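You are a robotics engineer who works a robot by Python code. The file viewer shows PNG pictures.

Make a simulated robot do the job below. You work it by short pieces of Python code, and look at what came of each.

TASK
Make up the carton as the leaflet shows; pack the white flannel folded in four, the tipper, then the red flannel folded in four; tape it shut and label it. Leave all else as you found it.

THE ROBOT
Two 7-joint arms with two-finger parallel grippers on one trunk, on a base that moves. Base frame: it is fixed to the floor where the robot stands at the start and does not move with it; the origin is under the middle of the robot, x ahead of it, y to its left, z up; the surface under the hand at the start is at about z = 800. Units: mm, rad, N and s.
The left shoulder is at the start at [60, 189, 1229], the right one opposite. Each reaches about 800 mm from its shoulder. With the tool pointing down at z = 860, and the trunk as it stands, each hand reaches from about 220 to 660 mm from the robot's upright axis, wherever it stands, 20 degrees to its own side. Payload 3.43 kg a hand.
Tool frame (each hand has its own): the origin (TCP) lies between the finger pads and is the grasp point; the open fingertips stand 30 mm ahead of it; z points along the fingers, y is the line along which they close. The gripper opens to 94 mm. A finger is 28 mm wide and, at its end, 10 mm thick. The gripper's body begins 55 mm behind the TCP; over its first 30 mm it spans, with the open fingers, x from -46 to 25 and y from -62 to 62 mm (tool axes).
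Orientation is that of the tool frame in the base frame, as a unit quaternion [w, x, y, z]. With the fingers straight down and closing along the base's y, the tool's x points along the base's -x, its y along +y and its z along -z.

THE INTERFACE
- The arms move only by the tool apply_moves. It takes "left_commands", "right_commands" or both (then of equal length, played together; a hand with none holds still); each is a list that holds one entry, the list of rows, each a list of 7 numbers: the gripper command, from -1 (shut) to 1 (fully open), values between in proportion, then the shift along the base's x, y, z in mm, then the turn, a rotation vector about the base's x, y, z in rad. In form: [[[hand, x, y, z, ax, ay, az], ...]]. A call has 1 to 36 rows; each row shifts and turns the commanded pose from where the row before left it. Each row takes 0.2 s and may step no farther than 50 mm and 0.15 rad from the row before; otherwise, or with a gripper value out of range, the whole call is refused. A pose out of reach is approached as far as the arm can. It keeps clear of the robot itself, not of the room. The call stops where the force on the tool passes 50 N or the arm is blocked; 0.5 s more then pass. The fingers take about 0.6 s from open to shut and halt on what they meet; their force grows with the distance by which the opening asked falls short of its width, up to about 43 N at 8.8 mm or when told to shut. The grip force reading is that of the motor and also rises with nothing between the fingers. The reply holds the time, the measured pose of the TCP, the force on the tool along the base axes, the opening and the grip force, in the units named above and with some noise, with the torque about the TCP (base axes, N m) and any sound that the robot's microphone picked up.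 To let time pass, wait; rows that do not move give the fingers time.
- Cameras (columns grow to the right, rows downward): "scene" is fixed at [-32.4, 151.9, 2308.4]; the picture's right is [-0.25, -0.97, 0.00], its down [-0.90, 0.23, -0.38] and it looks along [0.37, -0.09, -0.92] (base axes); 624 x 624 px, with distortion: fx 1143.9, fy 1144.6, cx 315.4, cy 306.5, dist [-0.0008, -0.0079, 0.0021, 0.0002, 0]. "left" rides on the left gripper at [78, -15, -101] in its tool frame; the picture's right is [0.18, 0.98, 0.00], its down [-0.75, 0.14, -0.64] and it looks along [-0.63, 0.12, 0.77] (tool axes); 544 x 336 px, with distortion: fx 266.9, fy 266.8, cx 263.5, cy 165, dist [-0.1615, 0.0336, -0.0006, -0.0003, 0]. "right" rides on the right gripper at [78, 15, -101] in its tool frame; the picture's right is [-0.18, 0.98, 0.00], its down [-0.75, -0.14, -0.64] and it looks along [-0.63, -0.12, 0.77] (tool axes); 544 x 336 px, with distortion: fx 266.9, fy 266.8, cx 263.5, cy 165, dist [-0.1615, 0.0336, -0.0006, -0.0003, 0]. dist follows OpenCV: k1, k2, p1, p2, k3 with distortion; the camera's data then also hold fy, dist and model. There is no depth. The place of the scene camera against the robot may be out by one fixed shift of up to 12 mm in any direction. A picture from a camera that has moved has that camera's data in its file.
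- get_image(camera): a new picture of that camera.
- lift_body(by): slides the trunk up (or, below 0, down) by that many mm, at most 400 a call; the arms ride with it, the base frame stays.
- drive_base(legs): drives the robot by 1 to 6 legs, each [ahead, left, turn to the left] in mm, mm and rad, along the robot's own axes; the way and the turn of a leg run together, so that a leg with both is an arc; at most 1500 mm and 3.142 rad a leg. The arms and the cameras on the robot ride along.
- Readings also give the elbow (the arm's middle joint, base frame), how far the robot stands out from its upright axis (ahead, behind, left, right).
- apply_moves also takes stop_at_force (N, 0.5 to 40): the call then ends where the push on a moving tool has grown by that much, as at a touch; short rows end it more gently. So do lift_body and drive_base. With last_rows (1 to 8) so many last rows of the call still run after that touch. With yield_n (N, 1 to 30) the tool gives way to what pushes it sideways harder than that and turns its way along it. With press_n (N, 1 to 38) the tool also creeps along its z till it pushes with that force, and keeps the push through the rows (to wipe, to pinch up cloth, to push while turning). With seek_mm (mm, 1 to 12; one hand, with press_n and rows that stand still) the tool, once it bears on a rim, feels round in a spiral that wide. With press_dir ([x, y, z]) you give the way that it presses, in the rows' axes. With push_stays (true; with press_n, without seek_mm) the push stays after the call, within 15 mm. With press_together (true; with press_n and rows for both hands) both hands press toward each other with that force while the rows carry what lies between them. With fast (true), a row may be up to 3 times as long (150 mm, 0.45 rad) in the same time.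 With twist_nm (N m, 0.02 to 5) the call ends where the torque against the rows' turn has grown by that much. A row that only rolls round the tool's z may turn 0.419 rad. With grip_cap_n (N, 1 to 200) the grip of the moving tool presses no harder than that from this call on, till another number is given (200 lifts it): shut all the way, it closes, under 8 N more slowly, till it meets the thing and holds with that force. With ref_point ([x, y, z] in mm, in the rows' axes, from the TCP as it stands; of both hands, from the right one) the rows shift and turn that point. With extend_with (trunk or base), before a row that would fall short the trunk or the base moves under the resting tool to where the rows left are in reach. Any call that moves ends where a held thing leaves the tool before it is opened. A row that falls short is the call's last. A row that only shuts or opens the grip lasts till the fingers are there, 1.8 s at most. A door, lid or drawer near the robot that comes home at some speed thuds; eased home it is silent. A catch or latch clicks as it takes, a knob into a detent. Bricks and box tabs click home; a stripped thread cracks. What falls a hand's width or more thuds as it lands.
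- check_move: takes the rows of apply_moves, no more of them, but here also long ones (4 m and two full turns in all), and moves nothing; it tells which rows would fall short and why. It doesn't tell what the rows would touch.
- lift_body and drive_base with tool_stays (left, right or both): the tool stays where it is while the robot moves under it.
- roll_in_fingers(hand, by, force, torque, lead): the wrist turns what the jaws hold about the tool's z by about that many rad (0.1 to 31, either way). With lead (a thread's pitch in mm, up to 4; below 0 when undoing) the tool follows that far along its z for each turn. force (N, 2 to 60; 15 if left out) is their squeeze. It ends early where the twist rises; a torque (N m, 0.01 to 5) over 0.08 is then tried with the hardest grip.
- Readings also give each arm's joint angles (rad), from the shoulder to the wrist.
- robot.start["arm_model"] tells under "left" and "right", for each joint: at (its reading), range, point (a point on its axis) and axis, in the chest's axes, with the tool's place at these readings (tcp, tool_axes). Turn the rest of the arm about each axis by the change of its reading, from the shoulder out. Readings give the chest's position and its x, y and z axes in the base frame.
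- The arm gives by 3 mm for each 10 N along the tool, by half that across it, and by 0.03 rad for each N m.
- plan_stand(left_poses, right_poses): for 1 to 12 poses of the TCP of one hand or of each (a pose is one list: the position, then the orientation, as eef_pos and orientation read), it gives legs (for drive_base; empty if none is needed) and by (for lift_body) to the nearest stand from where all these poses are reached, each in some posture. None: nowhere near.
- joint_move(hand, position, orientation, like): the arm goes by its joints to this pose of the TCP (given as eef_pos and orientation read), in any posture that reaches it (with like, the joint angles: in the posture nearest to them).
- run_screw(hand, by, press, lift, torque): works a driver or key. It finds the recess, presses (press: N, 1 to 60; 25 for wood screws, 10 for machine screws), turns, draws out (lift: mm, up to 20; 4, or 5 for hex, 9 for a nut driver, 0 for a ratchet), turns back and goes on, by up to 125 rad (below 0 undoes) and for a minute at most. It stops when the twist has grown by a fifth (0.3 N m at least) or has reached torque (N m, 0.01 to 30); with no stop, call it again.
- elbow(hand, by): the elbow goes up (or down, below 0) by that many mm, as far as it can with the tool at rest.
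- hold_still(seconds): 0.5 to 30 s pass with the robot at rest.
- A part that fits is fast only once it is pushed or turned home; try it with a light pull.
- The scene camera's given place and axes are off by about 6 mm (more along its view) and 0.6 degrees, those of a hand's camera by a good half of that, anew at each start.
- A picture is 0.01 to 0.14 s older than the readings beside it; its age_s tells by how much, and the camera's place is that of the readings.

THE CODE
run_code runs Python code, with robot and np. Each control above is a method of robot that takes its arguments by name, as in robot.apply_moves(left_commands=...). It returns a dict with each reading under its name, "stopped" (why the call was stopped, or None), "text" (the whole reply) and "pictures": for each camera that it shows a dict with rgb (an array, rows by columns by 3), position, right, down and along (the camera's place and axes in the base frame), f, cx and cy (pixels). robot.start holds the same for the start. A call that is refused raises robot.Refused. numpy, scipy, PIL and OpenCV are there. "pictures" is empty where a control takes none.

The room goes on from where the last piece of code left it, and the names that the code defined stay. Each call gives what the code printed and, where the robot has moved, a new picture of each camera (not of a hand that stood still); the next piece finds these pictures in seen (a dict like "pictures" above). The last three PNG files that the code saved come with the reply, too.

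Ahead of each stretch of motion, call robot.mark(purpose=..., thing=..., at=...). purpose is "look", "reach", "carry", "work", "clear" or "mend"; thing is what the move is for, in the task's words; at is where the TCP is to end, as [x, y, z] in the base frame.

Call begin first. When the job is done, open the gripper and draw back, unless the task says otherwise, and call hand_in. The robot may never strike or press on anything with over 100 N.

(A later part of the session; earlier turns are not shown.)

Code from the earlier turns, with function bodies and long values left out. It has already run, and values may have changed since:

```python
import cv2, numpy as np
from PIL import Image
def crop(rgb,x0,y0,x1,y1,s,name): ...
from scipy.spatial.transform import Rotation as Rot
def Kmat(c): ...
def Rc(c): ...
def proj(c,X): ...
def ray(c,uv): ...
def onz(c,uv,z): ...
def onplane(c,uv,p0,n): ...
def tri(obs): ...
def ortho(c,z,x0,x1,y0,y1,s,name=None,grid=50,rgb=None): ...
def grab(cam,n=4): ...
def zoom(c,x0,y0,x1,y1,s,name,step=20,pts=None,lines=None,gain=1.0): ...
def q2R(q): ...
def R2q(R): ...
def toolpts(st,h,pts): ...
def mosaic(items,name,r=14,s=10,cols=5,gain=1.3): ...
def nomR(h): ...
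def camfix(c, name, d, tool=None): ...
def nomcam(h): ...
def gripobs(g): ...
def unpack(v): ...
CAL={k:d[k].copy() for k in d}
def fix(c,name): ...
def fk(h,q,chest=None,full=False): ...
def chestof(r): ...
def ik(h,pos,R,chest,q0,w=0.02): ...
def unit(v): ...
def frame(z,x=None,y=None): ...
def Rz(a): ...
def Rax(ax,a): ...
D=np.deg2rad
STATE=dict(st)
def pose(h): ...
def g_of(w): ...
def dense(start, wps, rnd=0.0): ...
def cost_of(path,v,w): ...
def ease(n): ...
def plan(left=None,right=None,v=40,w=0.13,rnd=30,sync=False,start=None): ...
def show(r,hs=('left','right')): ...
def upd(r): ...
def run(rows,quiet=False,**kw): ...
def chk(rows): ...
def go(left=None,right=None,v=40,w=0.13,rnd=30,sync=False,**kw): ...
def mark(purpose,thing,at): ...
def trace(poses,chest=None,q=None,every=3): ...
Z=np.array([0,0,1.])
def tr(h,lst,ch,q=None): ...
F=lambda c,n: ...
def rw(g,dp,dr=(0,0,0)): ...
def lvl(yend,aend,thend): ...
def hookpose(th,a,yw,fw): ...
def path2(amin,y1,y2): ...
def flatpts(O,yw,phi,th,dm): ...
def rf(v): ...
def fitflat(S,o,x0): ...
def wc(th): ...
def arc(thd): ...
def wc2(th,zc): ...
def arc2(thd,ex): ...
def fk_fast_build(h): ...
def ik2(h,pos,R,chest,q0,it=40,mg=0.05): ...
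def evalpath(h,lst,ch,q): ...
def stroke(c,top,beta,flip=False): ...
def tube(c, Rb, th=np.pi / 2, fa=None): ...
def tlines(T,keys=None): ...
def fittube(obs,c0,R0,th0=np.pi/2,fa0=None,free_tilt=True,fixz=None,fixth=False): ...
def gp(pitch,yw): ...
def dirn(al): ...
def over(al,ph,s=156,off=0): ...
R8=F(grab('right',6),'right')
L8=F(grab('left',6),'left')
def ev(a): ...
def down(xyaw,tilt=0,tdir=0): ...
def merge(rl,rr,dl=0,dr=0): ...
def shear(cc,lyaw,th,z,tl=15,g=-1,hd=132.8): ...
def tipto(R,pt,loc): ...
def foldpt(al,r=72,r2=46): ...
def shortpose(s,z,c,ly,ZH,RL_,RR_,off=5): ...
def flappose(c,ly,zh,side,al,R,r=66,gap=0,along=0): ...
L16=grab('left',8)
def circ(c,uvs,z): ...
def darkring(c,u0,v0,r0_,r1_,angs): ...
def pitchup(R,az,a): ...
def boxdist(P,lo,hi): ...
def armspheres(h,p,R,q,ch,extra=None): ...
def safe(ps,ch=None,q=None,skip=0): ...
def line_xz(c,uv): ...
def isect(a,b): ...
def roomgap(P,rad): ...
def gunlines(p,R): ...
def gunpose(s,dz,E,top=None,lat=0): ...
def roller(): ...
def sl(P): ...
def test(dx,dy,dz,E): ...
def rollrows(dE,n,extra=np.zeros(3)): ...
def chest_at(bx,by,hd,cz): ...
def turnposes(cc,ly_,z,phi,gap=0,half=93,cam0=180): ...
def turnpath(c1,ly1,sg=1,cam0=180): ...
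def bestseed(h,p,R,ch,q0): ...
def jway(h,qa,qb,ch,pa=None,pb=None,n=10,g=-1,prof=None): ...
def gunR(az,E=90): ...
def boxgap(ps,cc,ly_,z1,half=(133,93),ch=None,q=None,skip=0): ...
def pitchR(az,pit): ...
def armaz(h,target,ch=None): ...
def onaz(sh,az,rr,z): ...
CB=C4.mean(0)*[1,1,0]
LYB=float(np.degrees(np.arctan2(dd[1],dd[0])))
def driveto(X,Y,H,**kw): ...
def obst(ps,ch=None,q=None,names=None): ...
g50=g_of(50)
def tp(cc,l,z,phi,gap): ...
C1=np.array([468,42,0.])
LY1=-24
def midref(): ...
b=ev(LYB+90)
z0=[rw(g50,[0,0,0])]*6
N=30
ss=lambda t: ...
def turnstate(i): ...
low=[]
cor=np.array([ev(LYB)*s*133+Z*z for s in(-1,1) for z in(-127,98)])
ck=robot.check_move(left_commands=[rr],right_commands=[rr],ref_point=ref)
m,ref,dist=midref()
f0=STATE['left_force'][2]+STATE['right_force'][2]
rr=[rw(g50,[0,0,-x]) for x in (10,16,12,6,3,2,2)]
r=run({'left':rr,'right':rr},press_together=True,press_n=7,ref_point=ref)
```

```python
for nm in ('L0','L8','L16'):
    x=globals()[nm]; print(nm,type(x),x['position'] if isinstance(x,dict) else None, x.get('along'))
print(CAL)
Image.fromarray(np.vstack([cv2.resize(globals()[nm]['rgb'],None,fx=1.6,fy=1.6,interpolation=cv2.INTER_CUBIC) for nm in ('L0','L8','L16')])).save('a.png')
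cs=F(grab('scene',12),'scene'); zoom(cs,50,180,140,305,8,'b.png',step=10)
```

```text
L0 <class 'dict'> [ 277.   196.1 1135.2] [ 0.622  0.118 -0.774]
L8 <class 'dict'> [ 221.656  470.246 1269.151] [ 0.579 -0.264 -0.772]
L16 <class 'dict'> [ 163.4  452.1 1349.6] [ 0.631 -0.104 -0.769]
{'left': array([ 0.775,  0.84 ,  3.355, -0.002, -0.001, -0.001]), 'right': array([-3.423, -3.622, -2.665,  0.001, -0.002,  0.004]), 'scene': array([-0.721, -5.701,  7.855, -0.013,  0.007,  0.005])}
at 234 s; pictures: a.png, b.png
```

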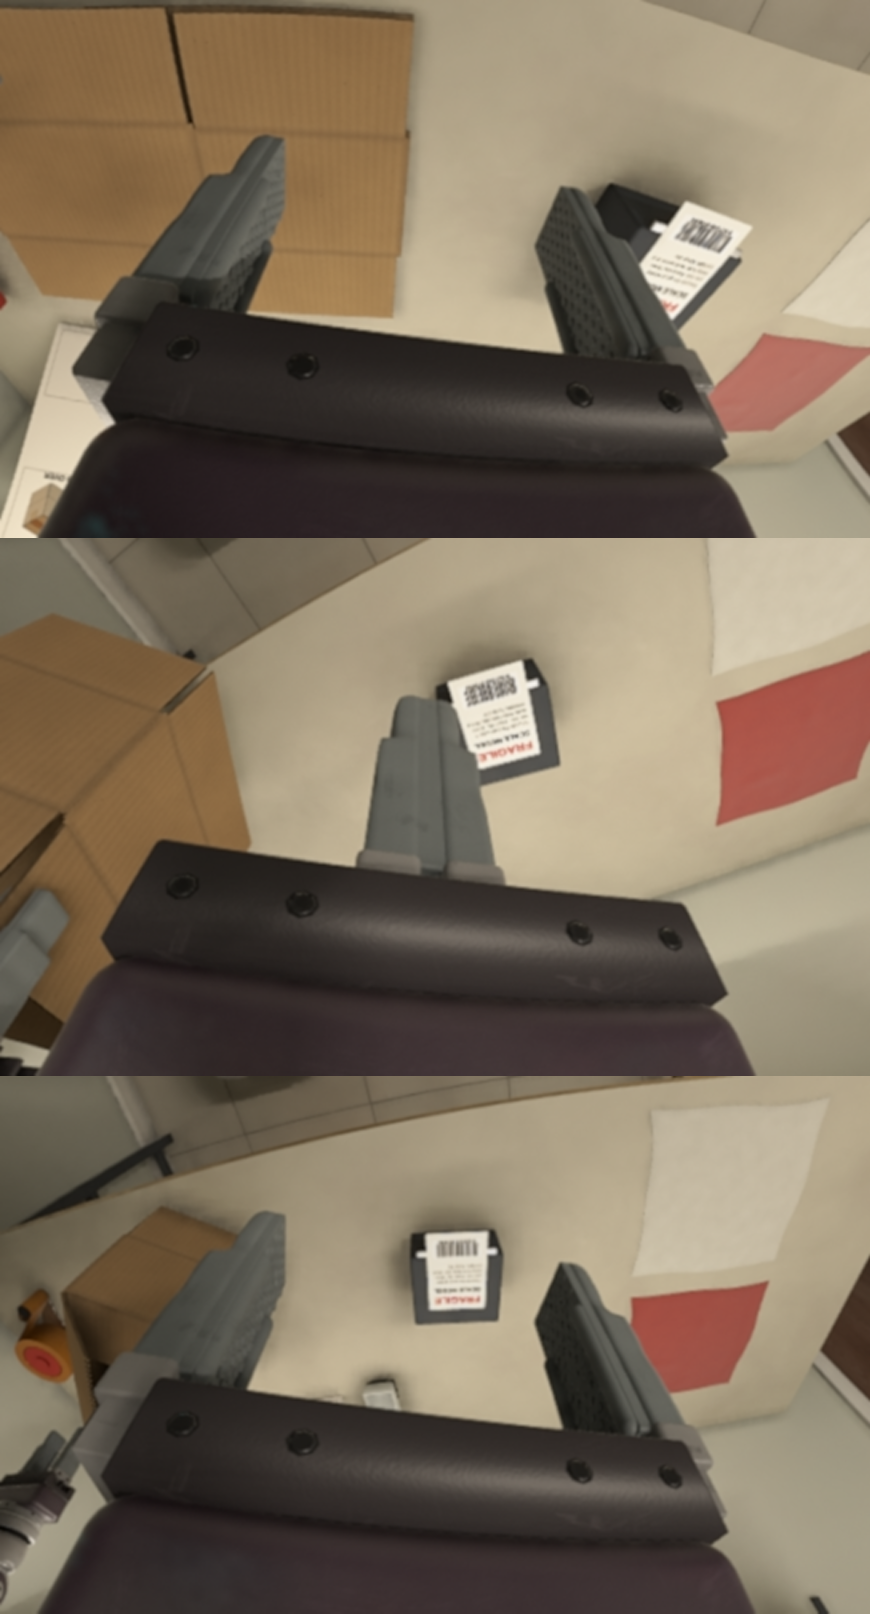

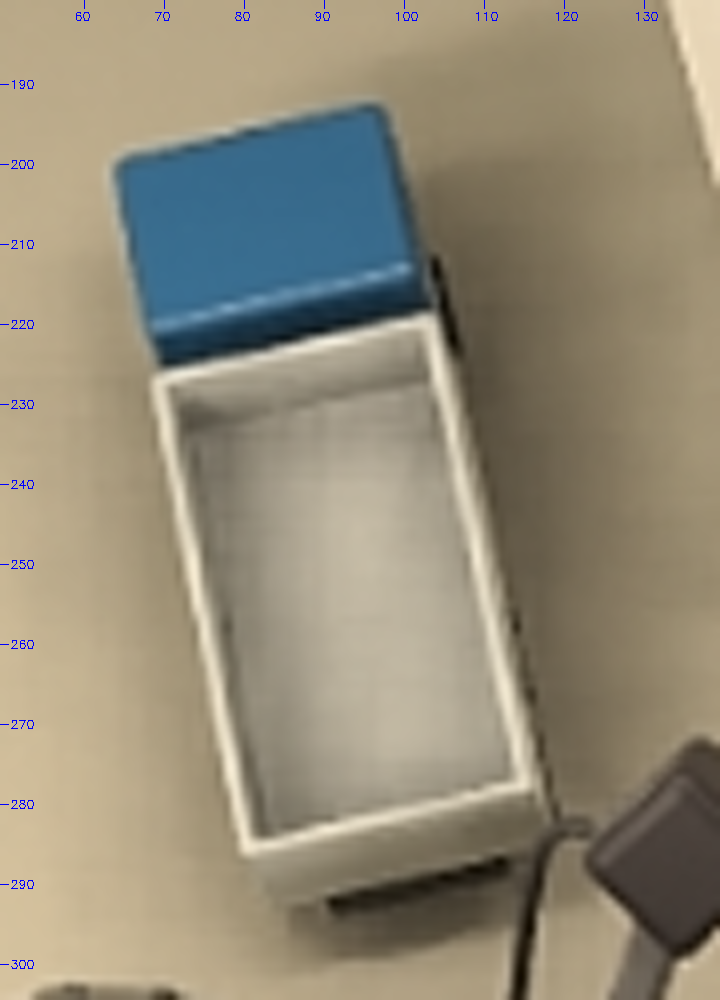

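```python
c16=F(L16,'left'); ortho(c16,801,250,1050,350,1200,1.2,'a.png')
W4=np.array([onz(c16,(u/1.6,v/1.6-672),801) for u,v in [(653,1110),(828,1100),(775,1260),(633,1276)]]); print(W4.round())
c8=F(L8,'left'); R4=np.array([onz(c16,(631/1.6,1298/1.6-672),801),onz(c16,(769/1.6,1282/1.6-672),801),onz(c16,(729/1.6,1382/1.6-672),801),onz(c8,(716/1.6,825/1.6-336),801)]); print(R4.round())
print([onz(c8,(u/1.6,v/1.6-336),801).round() for u,v in [(716,702),(856,778),(712,675)]])
```

```text
[[296. 720. 801.]
 [299. 965. 801.]
 [540. 968. 801.]
 [540. 722. 801.]]
[[581. 724. 801.]
 [583. 972. 801.]
 [821. 971. 801.]
 [816. 725. 801.]]
[array([579., 724., 801.]), array([820., 969., 801.]), array([538., 720., 801.])]
at 234 s; pictures: a.png
```

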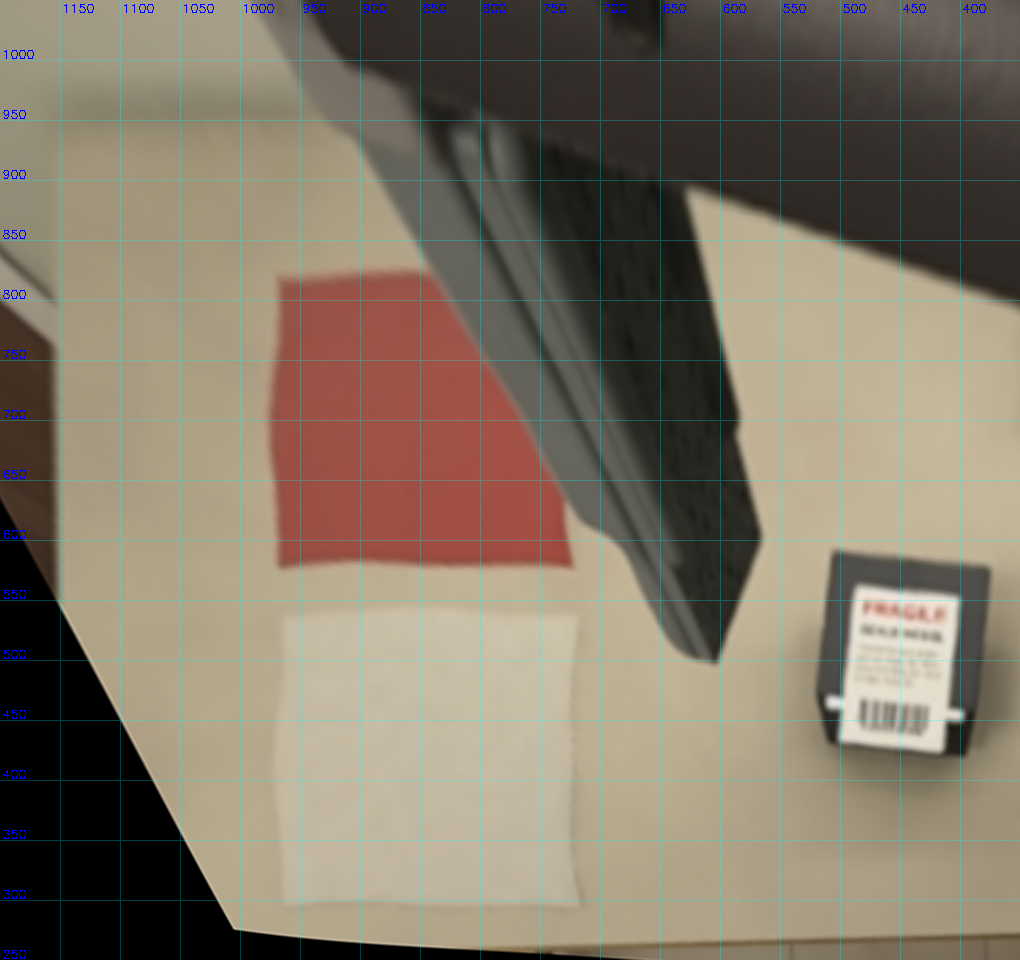

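```python
b=ev(LY1+90)
mark('clear','carton',pose('right')[0]-b*24+Z*130)
r=run({'left':[rw(g50,b*8),rw(g50,b*12+Z*10),rw(g50,b*6+Z*20)],'right':[rw(g50,-b*8),rw(g50,-b*12+Z*10),rw(g50,-b*6+Z*20)]},quiet=True)
r=robot.lift_body(by=130); upd(r); show(r)
ch0=chestof(STATE); x,y,hd=STATE['robot x, y, heading']; Qb=Rz(hd); b0=np.array([x,y,0])
RFL=down(90); RFR=down(-90); g30=g_of(32)
W={}
for h,sg,RF in(('left',1,RFL),('right',-1,RFR)):
    q0=np.array(STATE[h+'_joint angles']); p0,R0=pose(h)
    pe=b0+Qb@[335,sg*112,1090]; Re=Qb@RF
    qe,a,b_,_=ik2(h,pe,Re,ch0,[-0.25,0.3,0.3,1.9,0,0.7,-1.4]); print(h,qe.round(2),a)
    qa=np.array([0.1,0.45,0.7,1.7,-0.9,-1.3,-1.8]); qb=np.array([-0.05,0.3,0.6,1.9,0,-0.7,-1.6]); qc=np.array([-0.15,0.22,0.45,1.9,0,0.2,-1.45])
    W[h]=jway(h,q0,qa,ch0,(p0,R0),None,n=5,g=g50)+jway(h,qa,qb,ch0,n=4,g=g50)+jway(h,qb,qc,ch0,n=4,g=g30)+jway(h,qc,qe,ch0,None,(pe,Re),n=3,g=g30)
    print([w[0].round().tolist() for w in W[h][::2]])
rows,ps=plan(W['left'],W['right'],v=45,w=0.14,rnd=10); chk(rows); safe(ps); _=boxgap(ps,C1,LY1,1028)
for h in ps:
    w_,Q_,_=evalpath(h,[p[:2] for p in ps[h]],ch0,np.array(STATE[h+'_joint angles'])); print(w_); print(Q_[::3].round(2))
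```

```text
t=237.3 stopped: None
  left [ 526.8  177.4 1059. ] z [-0.41 -0.91  0.  ] F [4.4, 0.2, -3.2] T [-0.4, 0.2, -0.53] open 50.5 0.0 q [0.24, 0.9, 1.04, 0.63, -1.77, -1.7, -2.05]
  right [ 407.4  -94.8 1055.5] z [0.41 0.91 0.  ] F [-0.2, 3.4, 2.1] T [-0.23, 0.17, -0.23] open 50.2 0.2 q [0.48, 1.18, 0.62, 0.69, -1.97, -1.86, -2.02]
  > stops so far: 1
left [-0.26  0.17  0.42  2.14  0.    0.42 -1.31] 0.059975095635278454
[[546.0, 157.0, 1088.0], [574.0, 136.0, 1138.0], [578.0, 148.0, 1168.0], [621.0, 178.0, 1155.0], [618.0, 220.0, 1134.0], [579.0, 215.0, 1116.0], [524.0, 223.0, 1116.0], [441.0, 247.0, 1095.0]]
right [-0.28  0.17  0.42  2.13 -0.    0.42 -1.29] 0.06716470782856042
[[453.0, -74.0, 1092.0], [510.0, -35.0, 1148.0], [510.0, -1.0, 1167.0], [516.0, -53.0, 1155.0], [482.0, -79.0, 1134.0], [460.0, -45.0, 1115.0], [419.0, -10.0, 1116.0], [347.0, 40.0, 1095.0]]
24 rows: every row is in reach
gaps {('left', 'shelf'): (47, 5), ('right', 'wall'): (97, 0), 'arms': (92, 6)}
box gaps {'left': [29, 45, 62, 78, 90, 93, 98, 103, 108, 111, 114, 116, 118, 118, 118, 115, 112, 107, 100, 96, 87, 78, 74, 73], 'right': [24, 48, 44, 34, 39, 49, 58, 64, 66, 68, 69, 70, 72, 73, 75, 71, 61, 54, 50, 51, 45, 36, 32, 30]}
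0.14257412951280404
[[ 0.23  0.86  1.05  0.66 -1.7  -1.67 -2.01]
 [ 0.17  0.57  1.15  0.89 -1.35 -1.48 -1.83]
 [ 0.12  0.24  1.24  1.18 -1.04 -1.26 -1.69]
 [ 0.06  0.08  1.24  1.33 -0.71 -0.99 -1.61]
 [-0.   -0.    1.22  1.41 -0.35 -0.71 -1.58]
 [-0.06 -0.07  1.16  1.49  0.   -0.41 -1.59]
 [-0.12 -0.06  1.    1.55 -0.    0.09 -1.49]
 [-0.21 -0.12  0.94  1.68 -0.    0.46 -1.37]]
0.13527290044026222
[[ 0.45  1.12  0.64  0.74 -1.88 -1.82 -1.99]
 [ 0.29  0.76  0.8   1.07 -1.44 -1.58 -1.87]
 [ 0.15  0.43  0.91  1.41 -1.05 -1.34 -1.78]
 [ 0.06  0.27  0.91  1.59 -0.68 -1.09 -1.7 ]
 [-0.    0.2   0.88  1.66 -0.32 -0.84 -1.64]
 [-0.06  0.14  0.83  1.74  0.   -0.54 -1.59]
 [-0.12  0.13  0.69  1.77  0.03 -0.01 -1.53]
 [-0.22  0.08  0.62  1.9  -0.01  0.36 -1.36]]
at 237 s; pictures: scene, right, left
```

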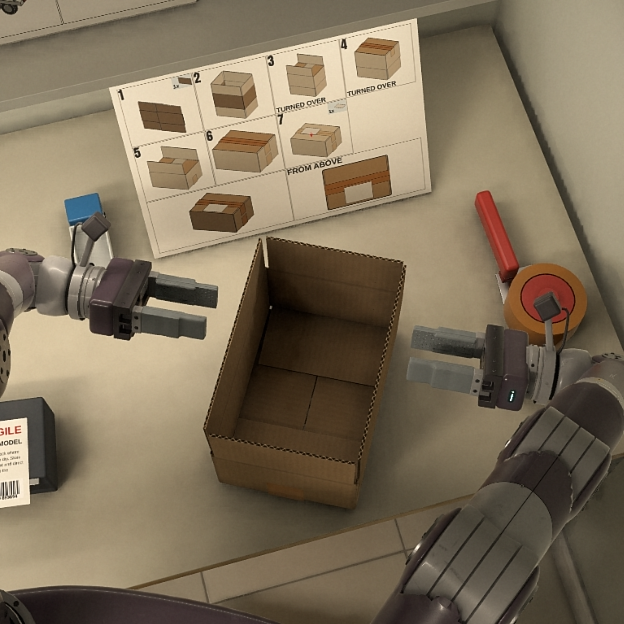

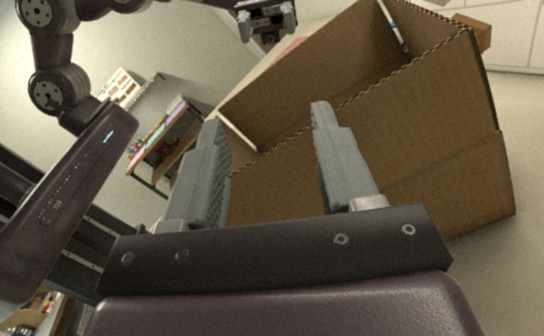

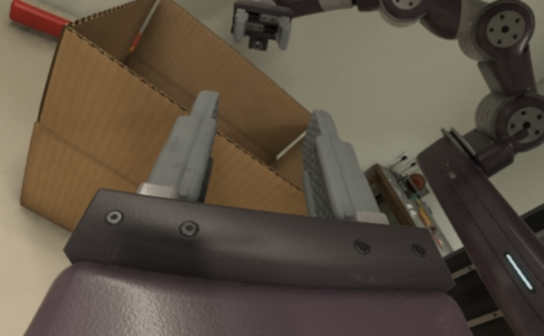

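```python
cr=F(grab('right',6),'right'); cl=F(grab('left',6),'left')
im=cv2.resize(cr['rgb'],None,fx=2,fy=2,interpolation=cv2.INTER_CUBIC)
P=[np.array([x,y,0.]) for x,y in((-260,400),(-260,1130),(240,1130),(240,400))]
zoom(cr,0,0,544,336,2,'a.png',lines=list(zip(P,P[1:]+P[:1]))+[(p,p+Z*1300) for p in P[1:3]],gain=1.3)
cands=[k for k,v in globals().items() if isinstance(v,dict) and 'rgb' in v and 'position' in v]
for k in cands:
    cc_=globals()[k]; u=proj(cc_,np.array([[0,900,0.],[0,1100,400.],[100,700,0]]))
    H_,W_=cc_['rgb'].shape[:2]
    if any((0<a<W_)and(0<b_<H_) for a,b_ in u): print(k,u.round().tolist())
```

```text
R3 [[456.0, 220.0], [421.0, 319.0], [450.0, 182.0]]
r3 [[456.0, 222.0], [420.0, 319.0], [450.0, 183.0]]
rx [[478.0, 240.0], [423.0, 332.0], [478.0, 200.0]]
R8 [[205.0, 125.0], [164.0, 192.0], [216.0, 90.0]]
R10 [[300.0, 162.0], [271.0, 226.0], [308.0, 136.0]]
R11 [[298.0, 158.0], [267.0, 225.0], [306.0, 130.0]]
R12 [[298.0, 161.0], [267.0, 227.0], [306.0, 133.0]]
R15 [[474.0, -70.0], [523.0, 31.0], [438.0, -98.0]]
cr [[280.0, 255.0], [224.0, 203.0], [307.0, 267.0]]
at 237 s; pictures: a.png
```

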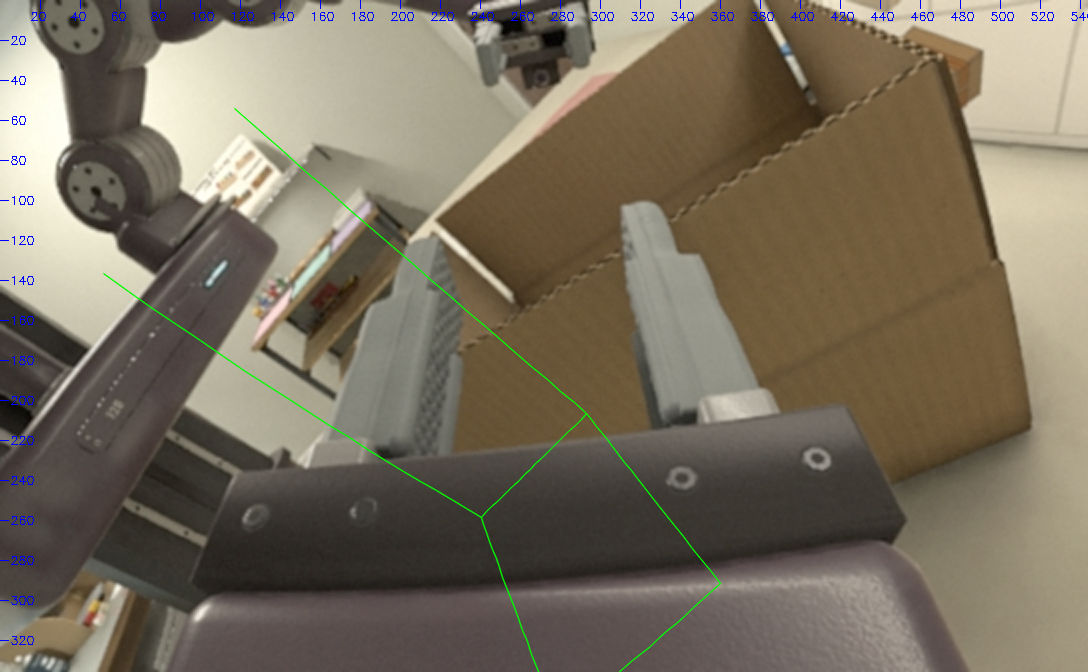

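```python
mark('reach','white flannel',W['right'][-1][0])
r=run(rows)
cr=F(grab('right',6),'right'); L=list(zip(P,P[1:]+P[:1]))+[(p,p+Z*1300) for p in P[1:3]]
zoom(cr,0,0,544,336,2,'a.png',lines=L,gain=1.3); zoom(R8,0,0,544,336,2,'b.png',lines=L,gain=1.3)
```

```text
t=243.4 stopped: None
  left [ 398.9  265.3 1090.9] z [-0.    0.01 -1.  ] F [0.6, 0.1, -0.4] T [0.0, 0.09, 0.0] open 31.2 0.1 q [-0.27, -0.1, 0.83, 1.86, -0.01, 0.55, -1.3]
  right [ 305.7   61.4 1090.5] z [-0.  0. -1.] F [-0.1, -0.2, -0.2] T [0.03, -0.01, 0.01] open 32.2 0.2 q [-0.28, 0.04, 0.61, 2.02, 0.01, 0.47, -1.3]
  > left joints allow a turn about the tool's z of: [1.745, -4.189]
  > right joints allow a turn about the tool's z of: [4.189, -1.745]
  > stops so far: 1
at 243 s; pictures: scene, right, left, a.png, b.png
```

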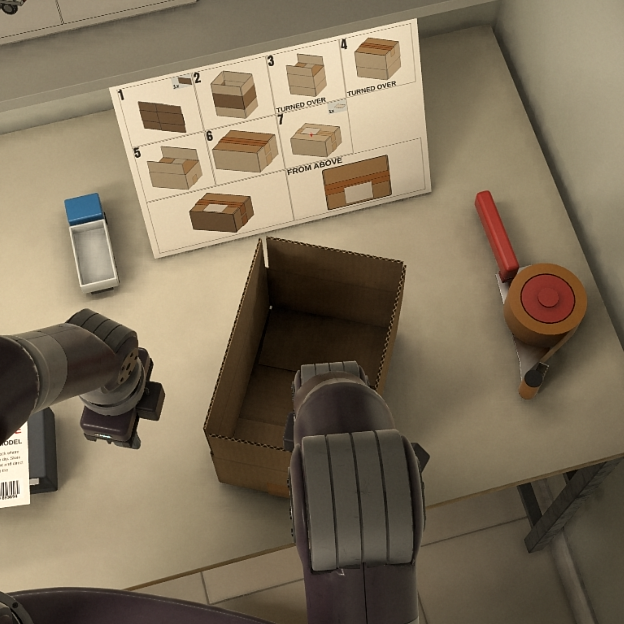

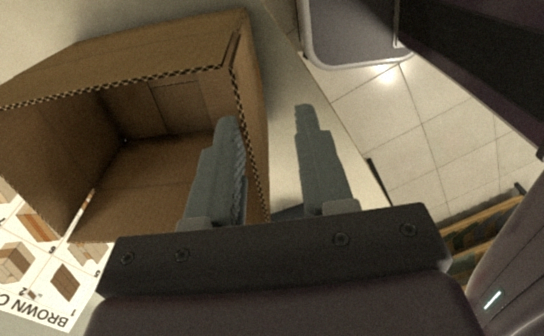

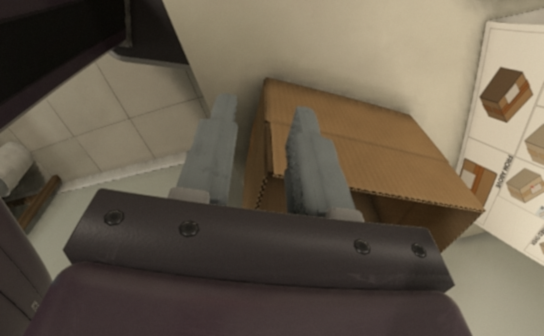

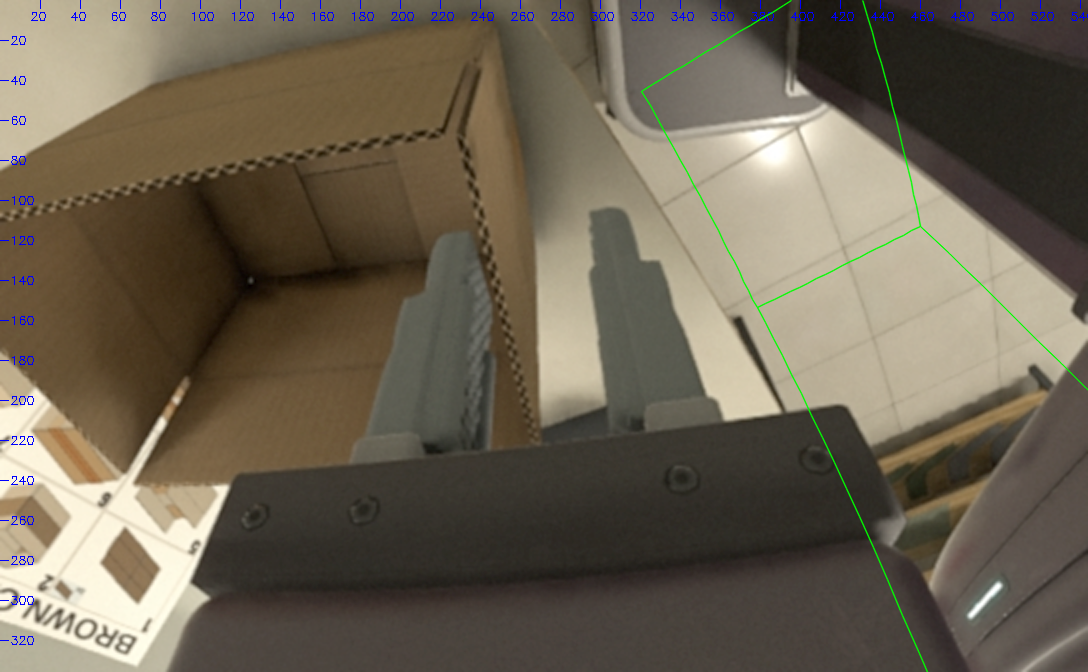

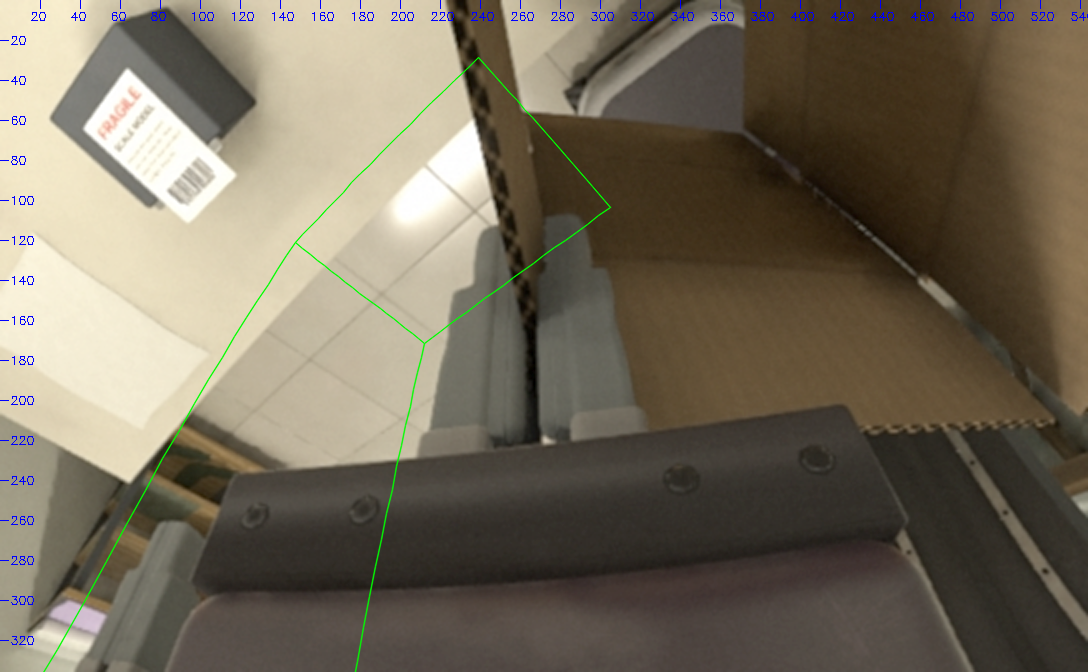

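```python
mark('reach','white flannel',[310,735,835])
r=driveto(-20,844,0); show(r)
cr=F(grab('right',6),'right'); cl=F(grab('left',6),'left'); Lw0,Rw0=cl,cr
a=ortho(cl,802,250,860,620,1060,1.4); b_=ortho(cr,802,250,860,620,1060,1.4); Image.fromarray(np.hstack([a,b_])).save('a.png')
```

```text
base [-26.4, 838.6, 0.008] chest [-23.7, 840.5, 1258.1]
t=247.1 stopped: None
  left [ 310.   956.5 1091. ] z [-0.01  0.01 -1.  ] F [0.5, 0.2, -0.7] T [-0.02, 0.08, 0.01] open 31.2 0.0 q [-0.27, -0.1, 0.83, 1.86, -0.01, 0.55, -1.3]
  right [ 311.1  732.1 1091. ] z [-0.  0. -1.] F [0.0, -0.2, -0.2] T [0.03, 0.01, 0.0] open 32.2 0.0 q [-0.28, 0.04, 0.61, 2.02, 0.01, 0.47, -1.3]
  > stops so far: 1
at 247 s; pictures: scene, right, left, a.png
```

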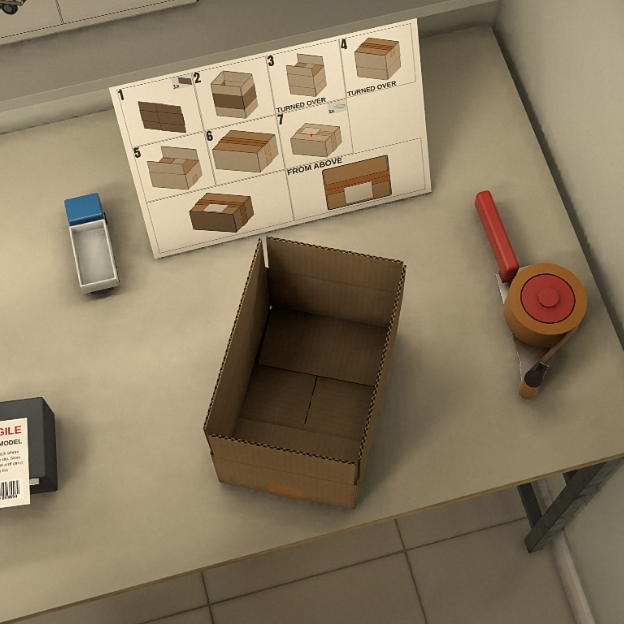

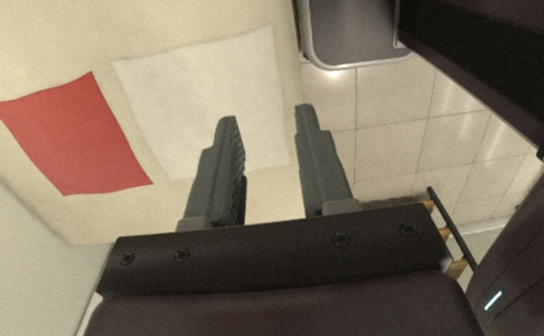

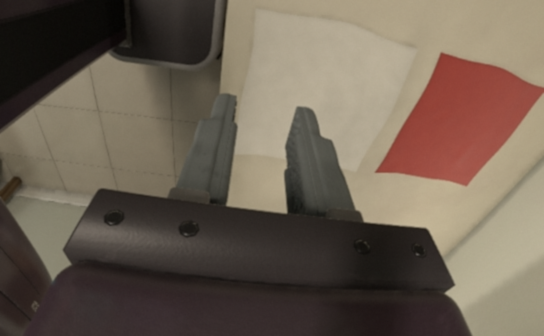

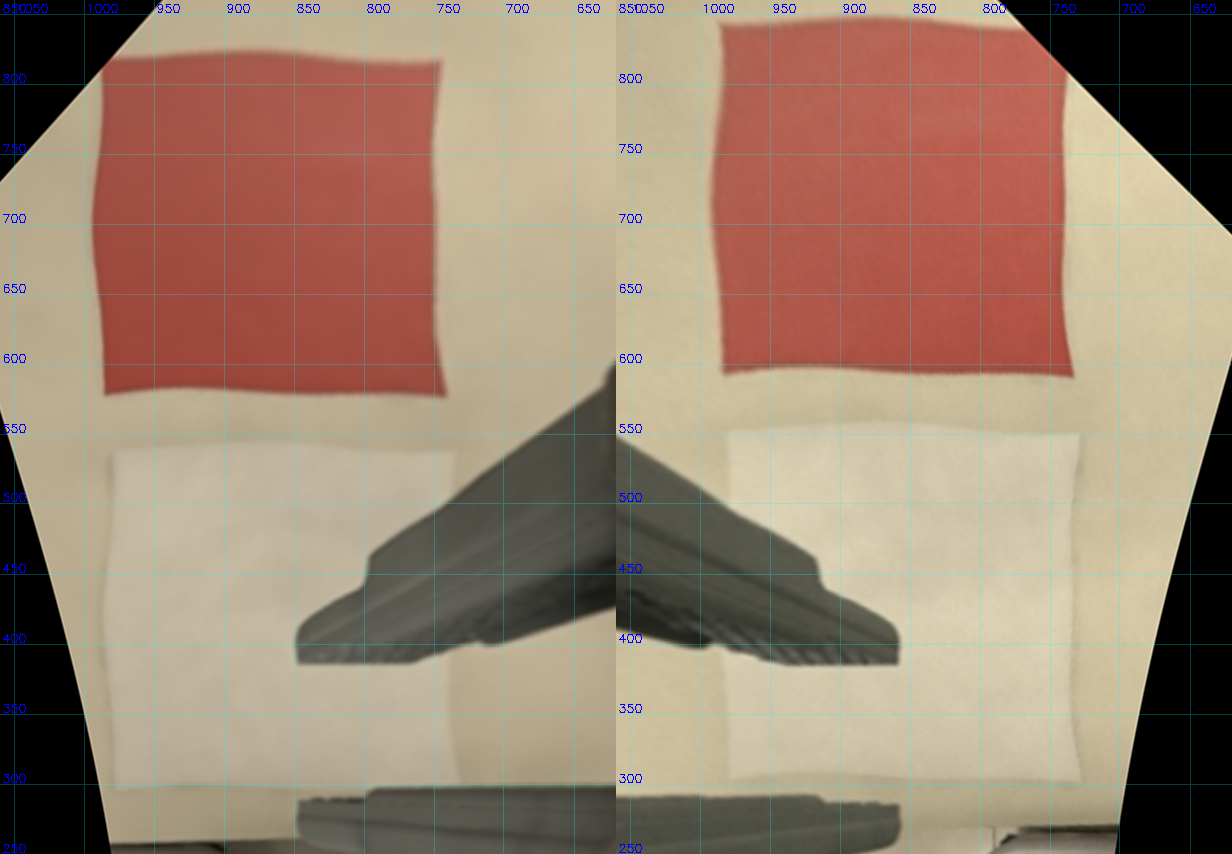

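```python
tL=np.array([305,962,868.]); tR=np.array([311,746,872.])
rows,ps=plan([(tL,RFL,g30)],[(tR,RFR,g30)],v=45); ck=chk(rows); safe(ps)
mark('reach','white flannel',tR-[0,0,38])
r=run(rows)
cr=F(grab('right',6),'right'); cl=F(grab('left',6),'left'); Lw1,Rw1=cl,cr
def enh(im,k=2.5):
    im=im.astype(float); m=np.median(im.reshape(-1,3),0); return np.clip((im-m)*k+150,0,255).astype(np.uint8)
a=ortho(cl,801,250,430,880,1030,4,grid=10); b_=ortho(cr,806,250,430,680,830,4,grid=10); Image.fromarray(np.hstack([a,b_])).save('a.png')
```

```text
6 rows: every row is in reach
gaps {('left', 'table'): (35, 5), ('right', 'table'): (39, 5), 'arms': (113, 5)}
t=249.4 stopped: None
  left [304.6 961.7 868.1] z [ 0.  0. -1.] F [0.3, 0.4, -0.3] T [-0.06, 0.04, 0.0] open 31.2 0.1 q [-0.26, 0.48, 1.23, 1.37, -0.07, 0.06, -1.26]
  right [310.9 745.2 871.8] z [ 0. -0. -1.] F [0.0, -0.3, 0.0] T [0.04, 0.01, -0.01] open 32.2 0.0 q [-0.32, 0.68, 0.88, 1.6, -0.01, -0.02, -1.24]
  > left joints allow a turn about the tool's z of: [4.538, -6.283]
  > right joints allow a turn about the tool's z of: [6.283, -4.538]
  > stops so far: 1
at 249 s; pictures: scene, right, left, a.png
```

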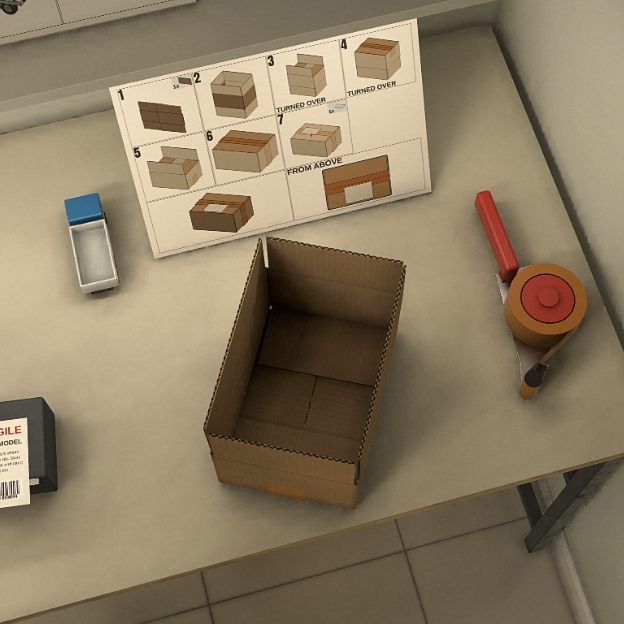

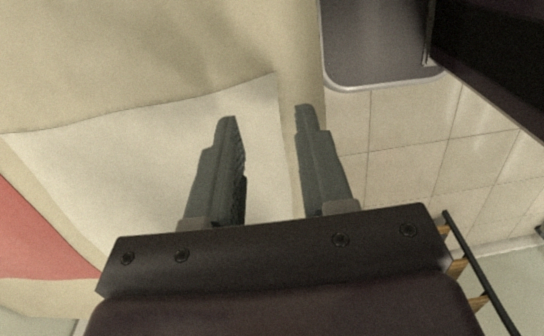

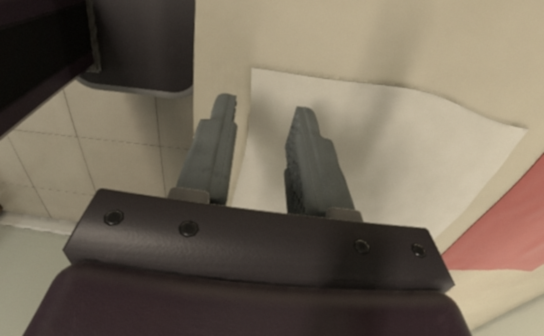

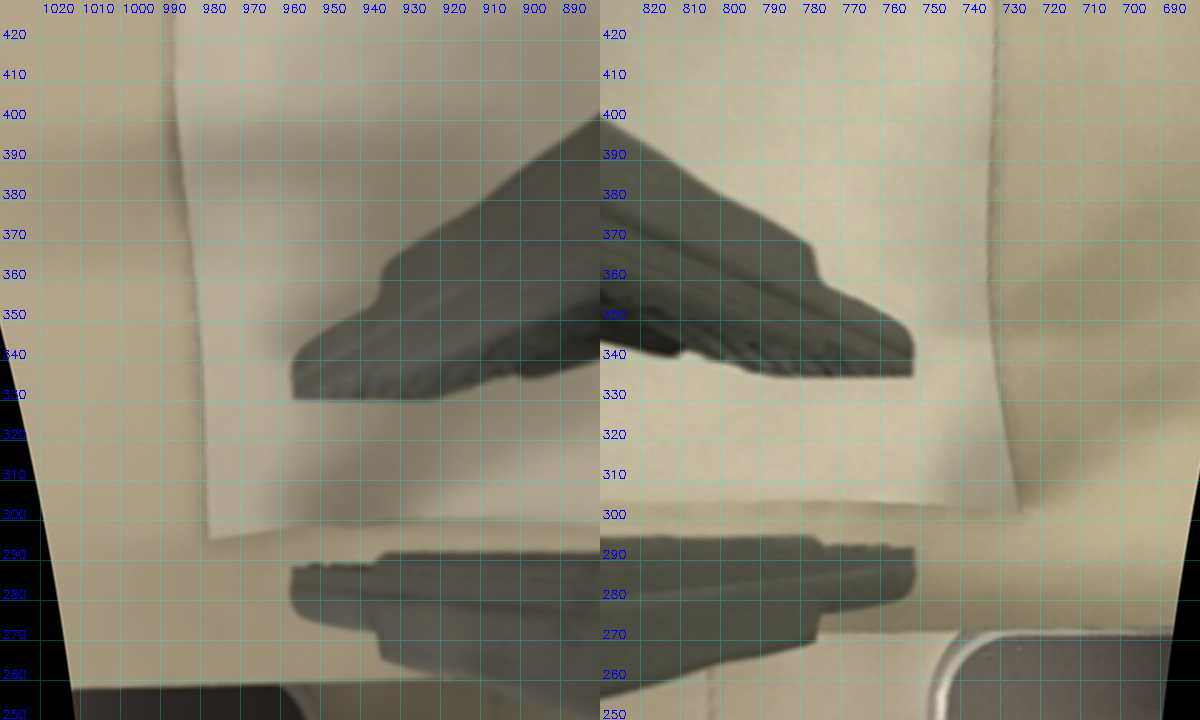

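```python
RPL=down(90,2,0); RPR=down(-90,2,0)
tL=np.array([306,961,836.]); tR=np.array([311,744,842.])
mark('reach','white flannel',tR-[0,0,6])
r=go([(tL,RPL,g30)],[(tR,RPR,g30)],v=25,grip_cap_n=200)
z0=[rw(g30,[0,0,0])]*6
r=run({'left':z0,'right':z0},press_n=6)
cr=F(grab('right',4),'right'); cl=F(grab('left',4),'left')
def pair(cl,cr,name,box=(170,30,380,230),s=3):
    x0,y0,x1,y1=box; Image.fromarray(np.hstack([cv2.resize(c_['rgb'][y0:y1,x0:x1],None,fx=s,fy=s,interpolation=cv2.INTER_CUBIC) for c_ in(cl,cr)])).save(name)
pair(cl,cr,'a.png')
```

```text
t=251.0 stopped: None
  left [307.2 959.9 835.3] z [ 0.03 -0.01 -1.  ] F [0.4, 0.5, -0.3] T [-0.06, 0.05, 0.0] open 31.2 0.0 q [-0.26, 0.57, 1.32, 1.2, -0.11, 0.02, -1.2]
  right [311.  744.6 841.9] z [ 0.04 -0.   -1.  ] F [0.0, -0.3, 0.0] T [0.06, 0.01, 0.0] open 32.2 0.1 q [-0.33, 0.81, 0.84, 1.58, 0.12, -0.12, -1.35]
  > left joints allow a turn about the tool's z of: [4.538, -4.189]
  > right joints allow a turn about the tool's z of: [6.283, -1.571]
  > stops so far: 1
t=252.5 stopped: None
  left [307.2 959.8 828.4] z [ 0.03 -0.   -1.  ] F [-0.1, -0.5, 7.9] T [0.01, 0.15, 0.0] open 31.2 0.0 q [-0.26, 0.59, 1.33, 1.16, -0.12, 0.03, -1.19]
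  right [311.3 744.5 832.8] z [ 0.04 -0.   -1.  ] F [-0.5, 0.2, 2.7] T [0.02, -0.03, 0.01] open 32.0 0.1 q [-0.33, 0.85, 0.84, 1.54, 0.12, -0.12, -1.34]
  > left joints allow a turn about the tool's z of: [4.538, -4.189]
  > right joints allow a turn about the tool's z of: [6.283, -1.571]
  > stops so far: 1
at 252 s; pictures: scene, right, left, a.png
```

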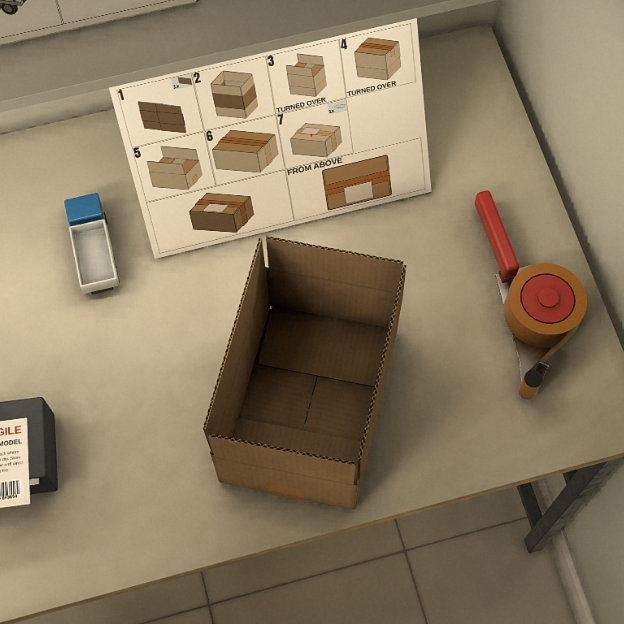

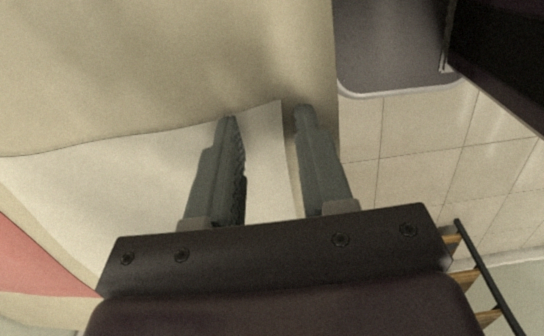

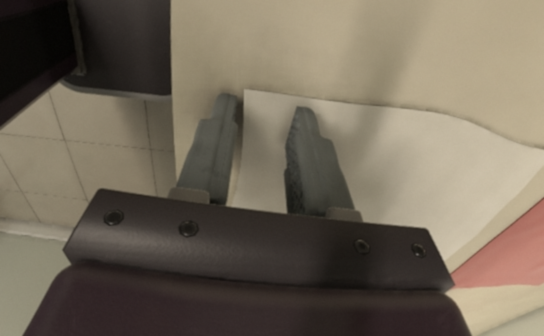

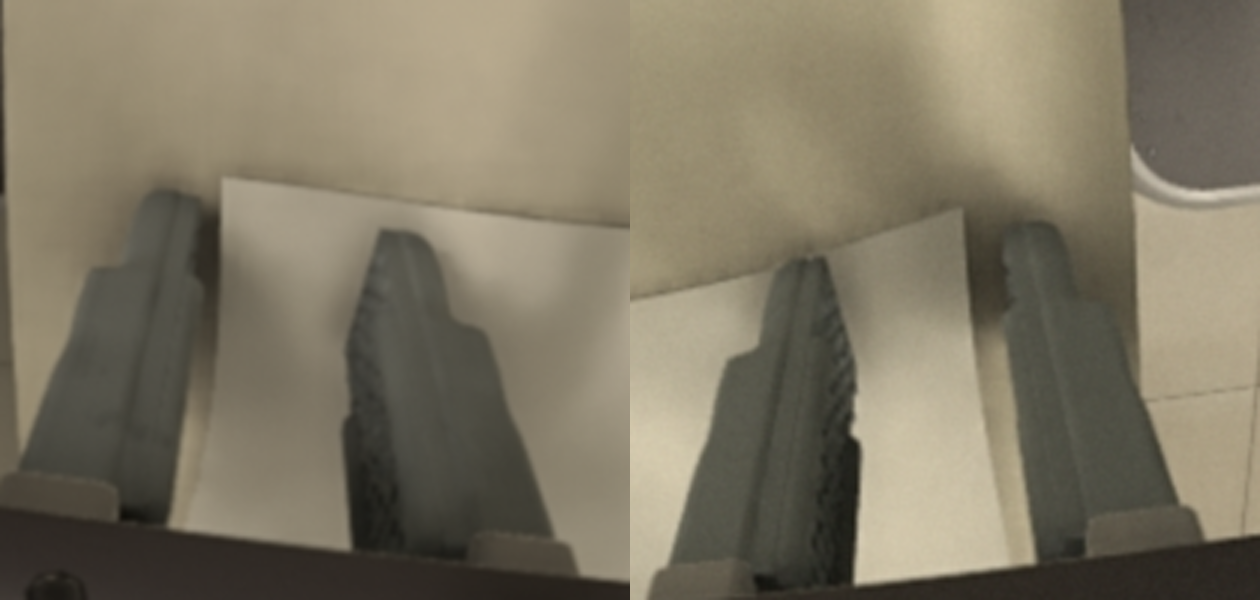

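```python
mark('work','white flannel',pose('right')[0])
z0=[rw(g30,[0,0,0])]+[rw(-1,[0,0,0])]*4
r=run({'left':z0,'right':z0},press_n=6)
cr=F(grab('right',4),'right'); cl=F(grab('left',4),'left'); pair(cl,cr,'a.png')
```

```text
t=254.2 stopped: None
  left [306.8 959.4 831.4] z [ 0.04 -0.   -1.  ] F [0.3, -0.2, 7.0] T [-0.06, 0.16, -0.01] open 1.8 42.6 q [-0.26, 0.56, 1.36, 1.16, -0.13, 0.03, -1.18]
  right [311.6 744.4 833.3] z [ 0.03  0.   -1.  ] F [-0.1, 0.1, 3.1] T [0.09, 0.01, 0.02] open 1.8 43.4 q [-0.33, 0.84, 0.84, 1.54, 0.1, -0.12, -1.33]
  > left joints allow a turn about the tool's z of: [4.538, -4.189]
  > right joints allow a turn about the tool's z of: [6.283, -1.571]
  > stops so far: 1
at 254 s; pictures: scene, right, left, a.png
```

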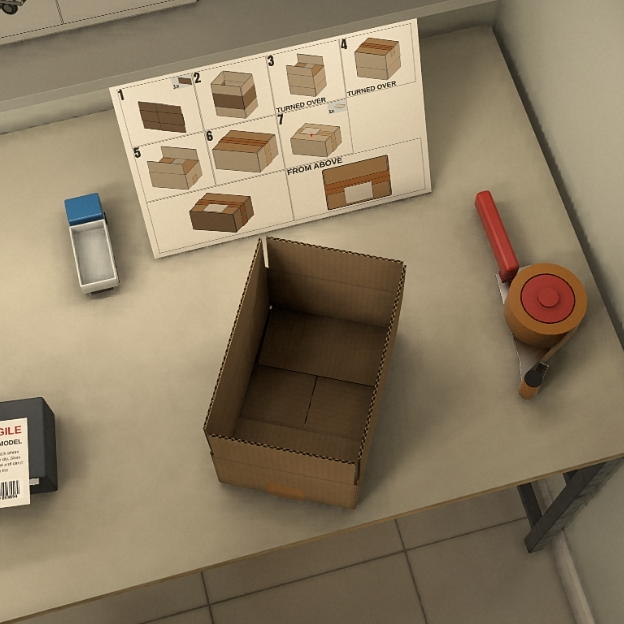

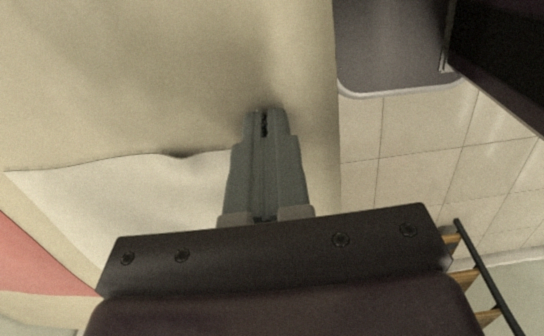

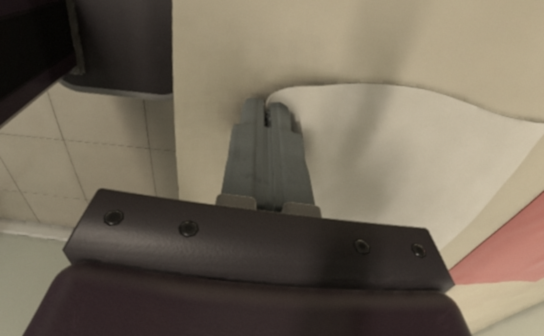

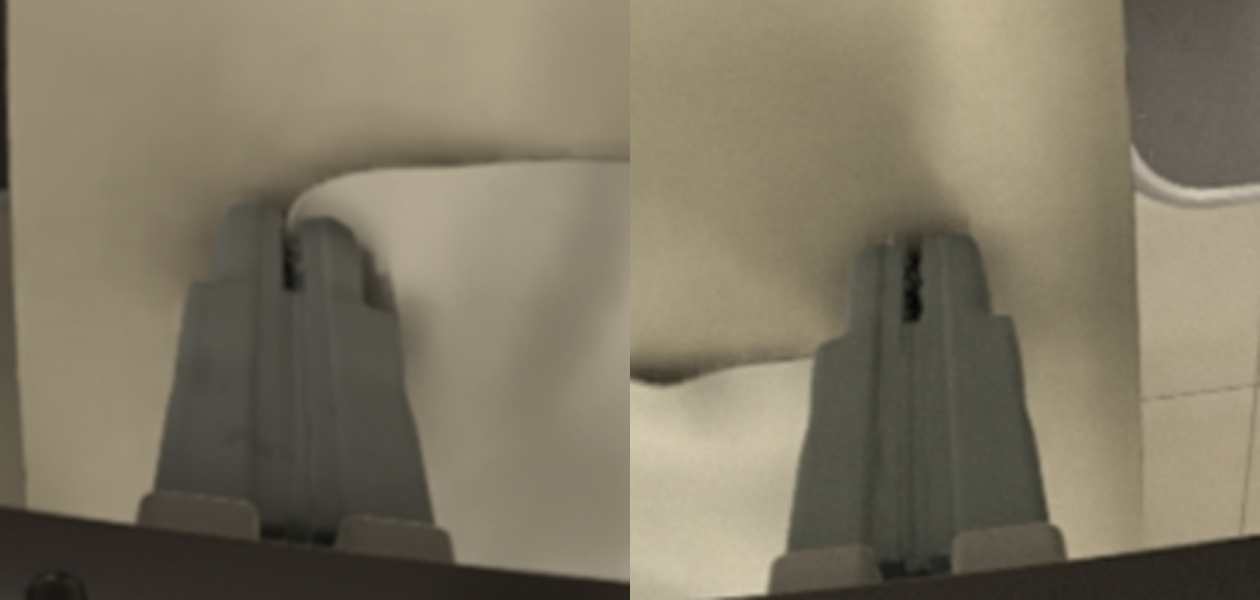

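```python
a=ortho(cl,801,270,580,700,1030,2); b_=ortho(cr,804,270,580,700,1030,2); Image.fromarray(np.hstack([a,b_])).save('a.png')
pl,_=pose('left'); pr,_=pose('right')
mark('work','white flannel (first fold)',[530,744,845])
r=go([(pl+[4,0,20],RPL,-1),(pl+[28,0,62],RFL,-1)],[(pr+[2,0,20],RPR,-1),(pr+[26,0,62],RFR,-1)],v=20)
cr=F(grab('right',4),'right'); cl=F(grab('left',4),'left'); pair(cl,cr,'b.png',(0,0,544,336),1.4)
```

```text
t=255.7 stopped: None
  left [334.7 959.3 891.6] z [-0. -0. -1.] F [0.8, -0.9, -0.5] T [-0.03, 0.13, 0.0] open 1.8 42.0 q [-0.24, 0.42, 1.23, 1.29, 0.01, 0.2, -1.36]
  right [337.6 744.3 894.4] z [ 0.  0. -1.] F [0.2, 0.6, -0.3] T [0.06, 0.0, 0.02] open 1.8 43.0 q [-0.29, 0.75, 0.62, 1.74, 0.17, 0.01, -1.44]
  > left joints allow a turn about the tool's z of: [1.571, -4.363]
  > right joints allow a turn about the tool's z of: [6.283, -4.538]
  > stops so far: 1
at 256 s; pictures: scene, right, left, a.png, b.png
```

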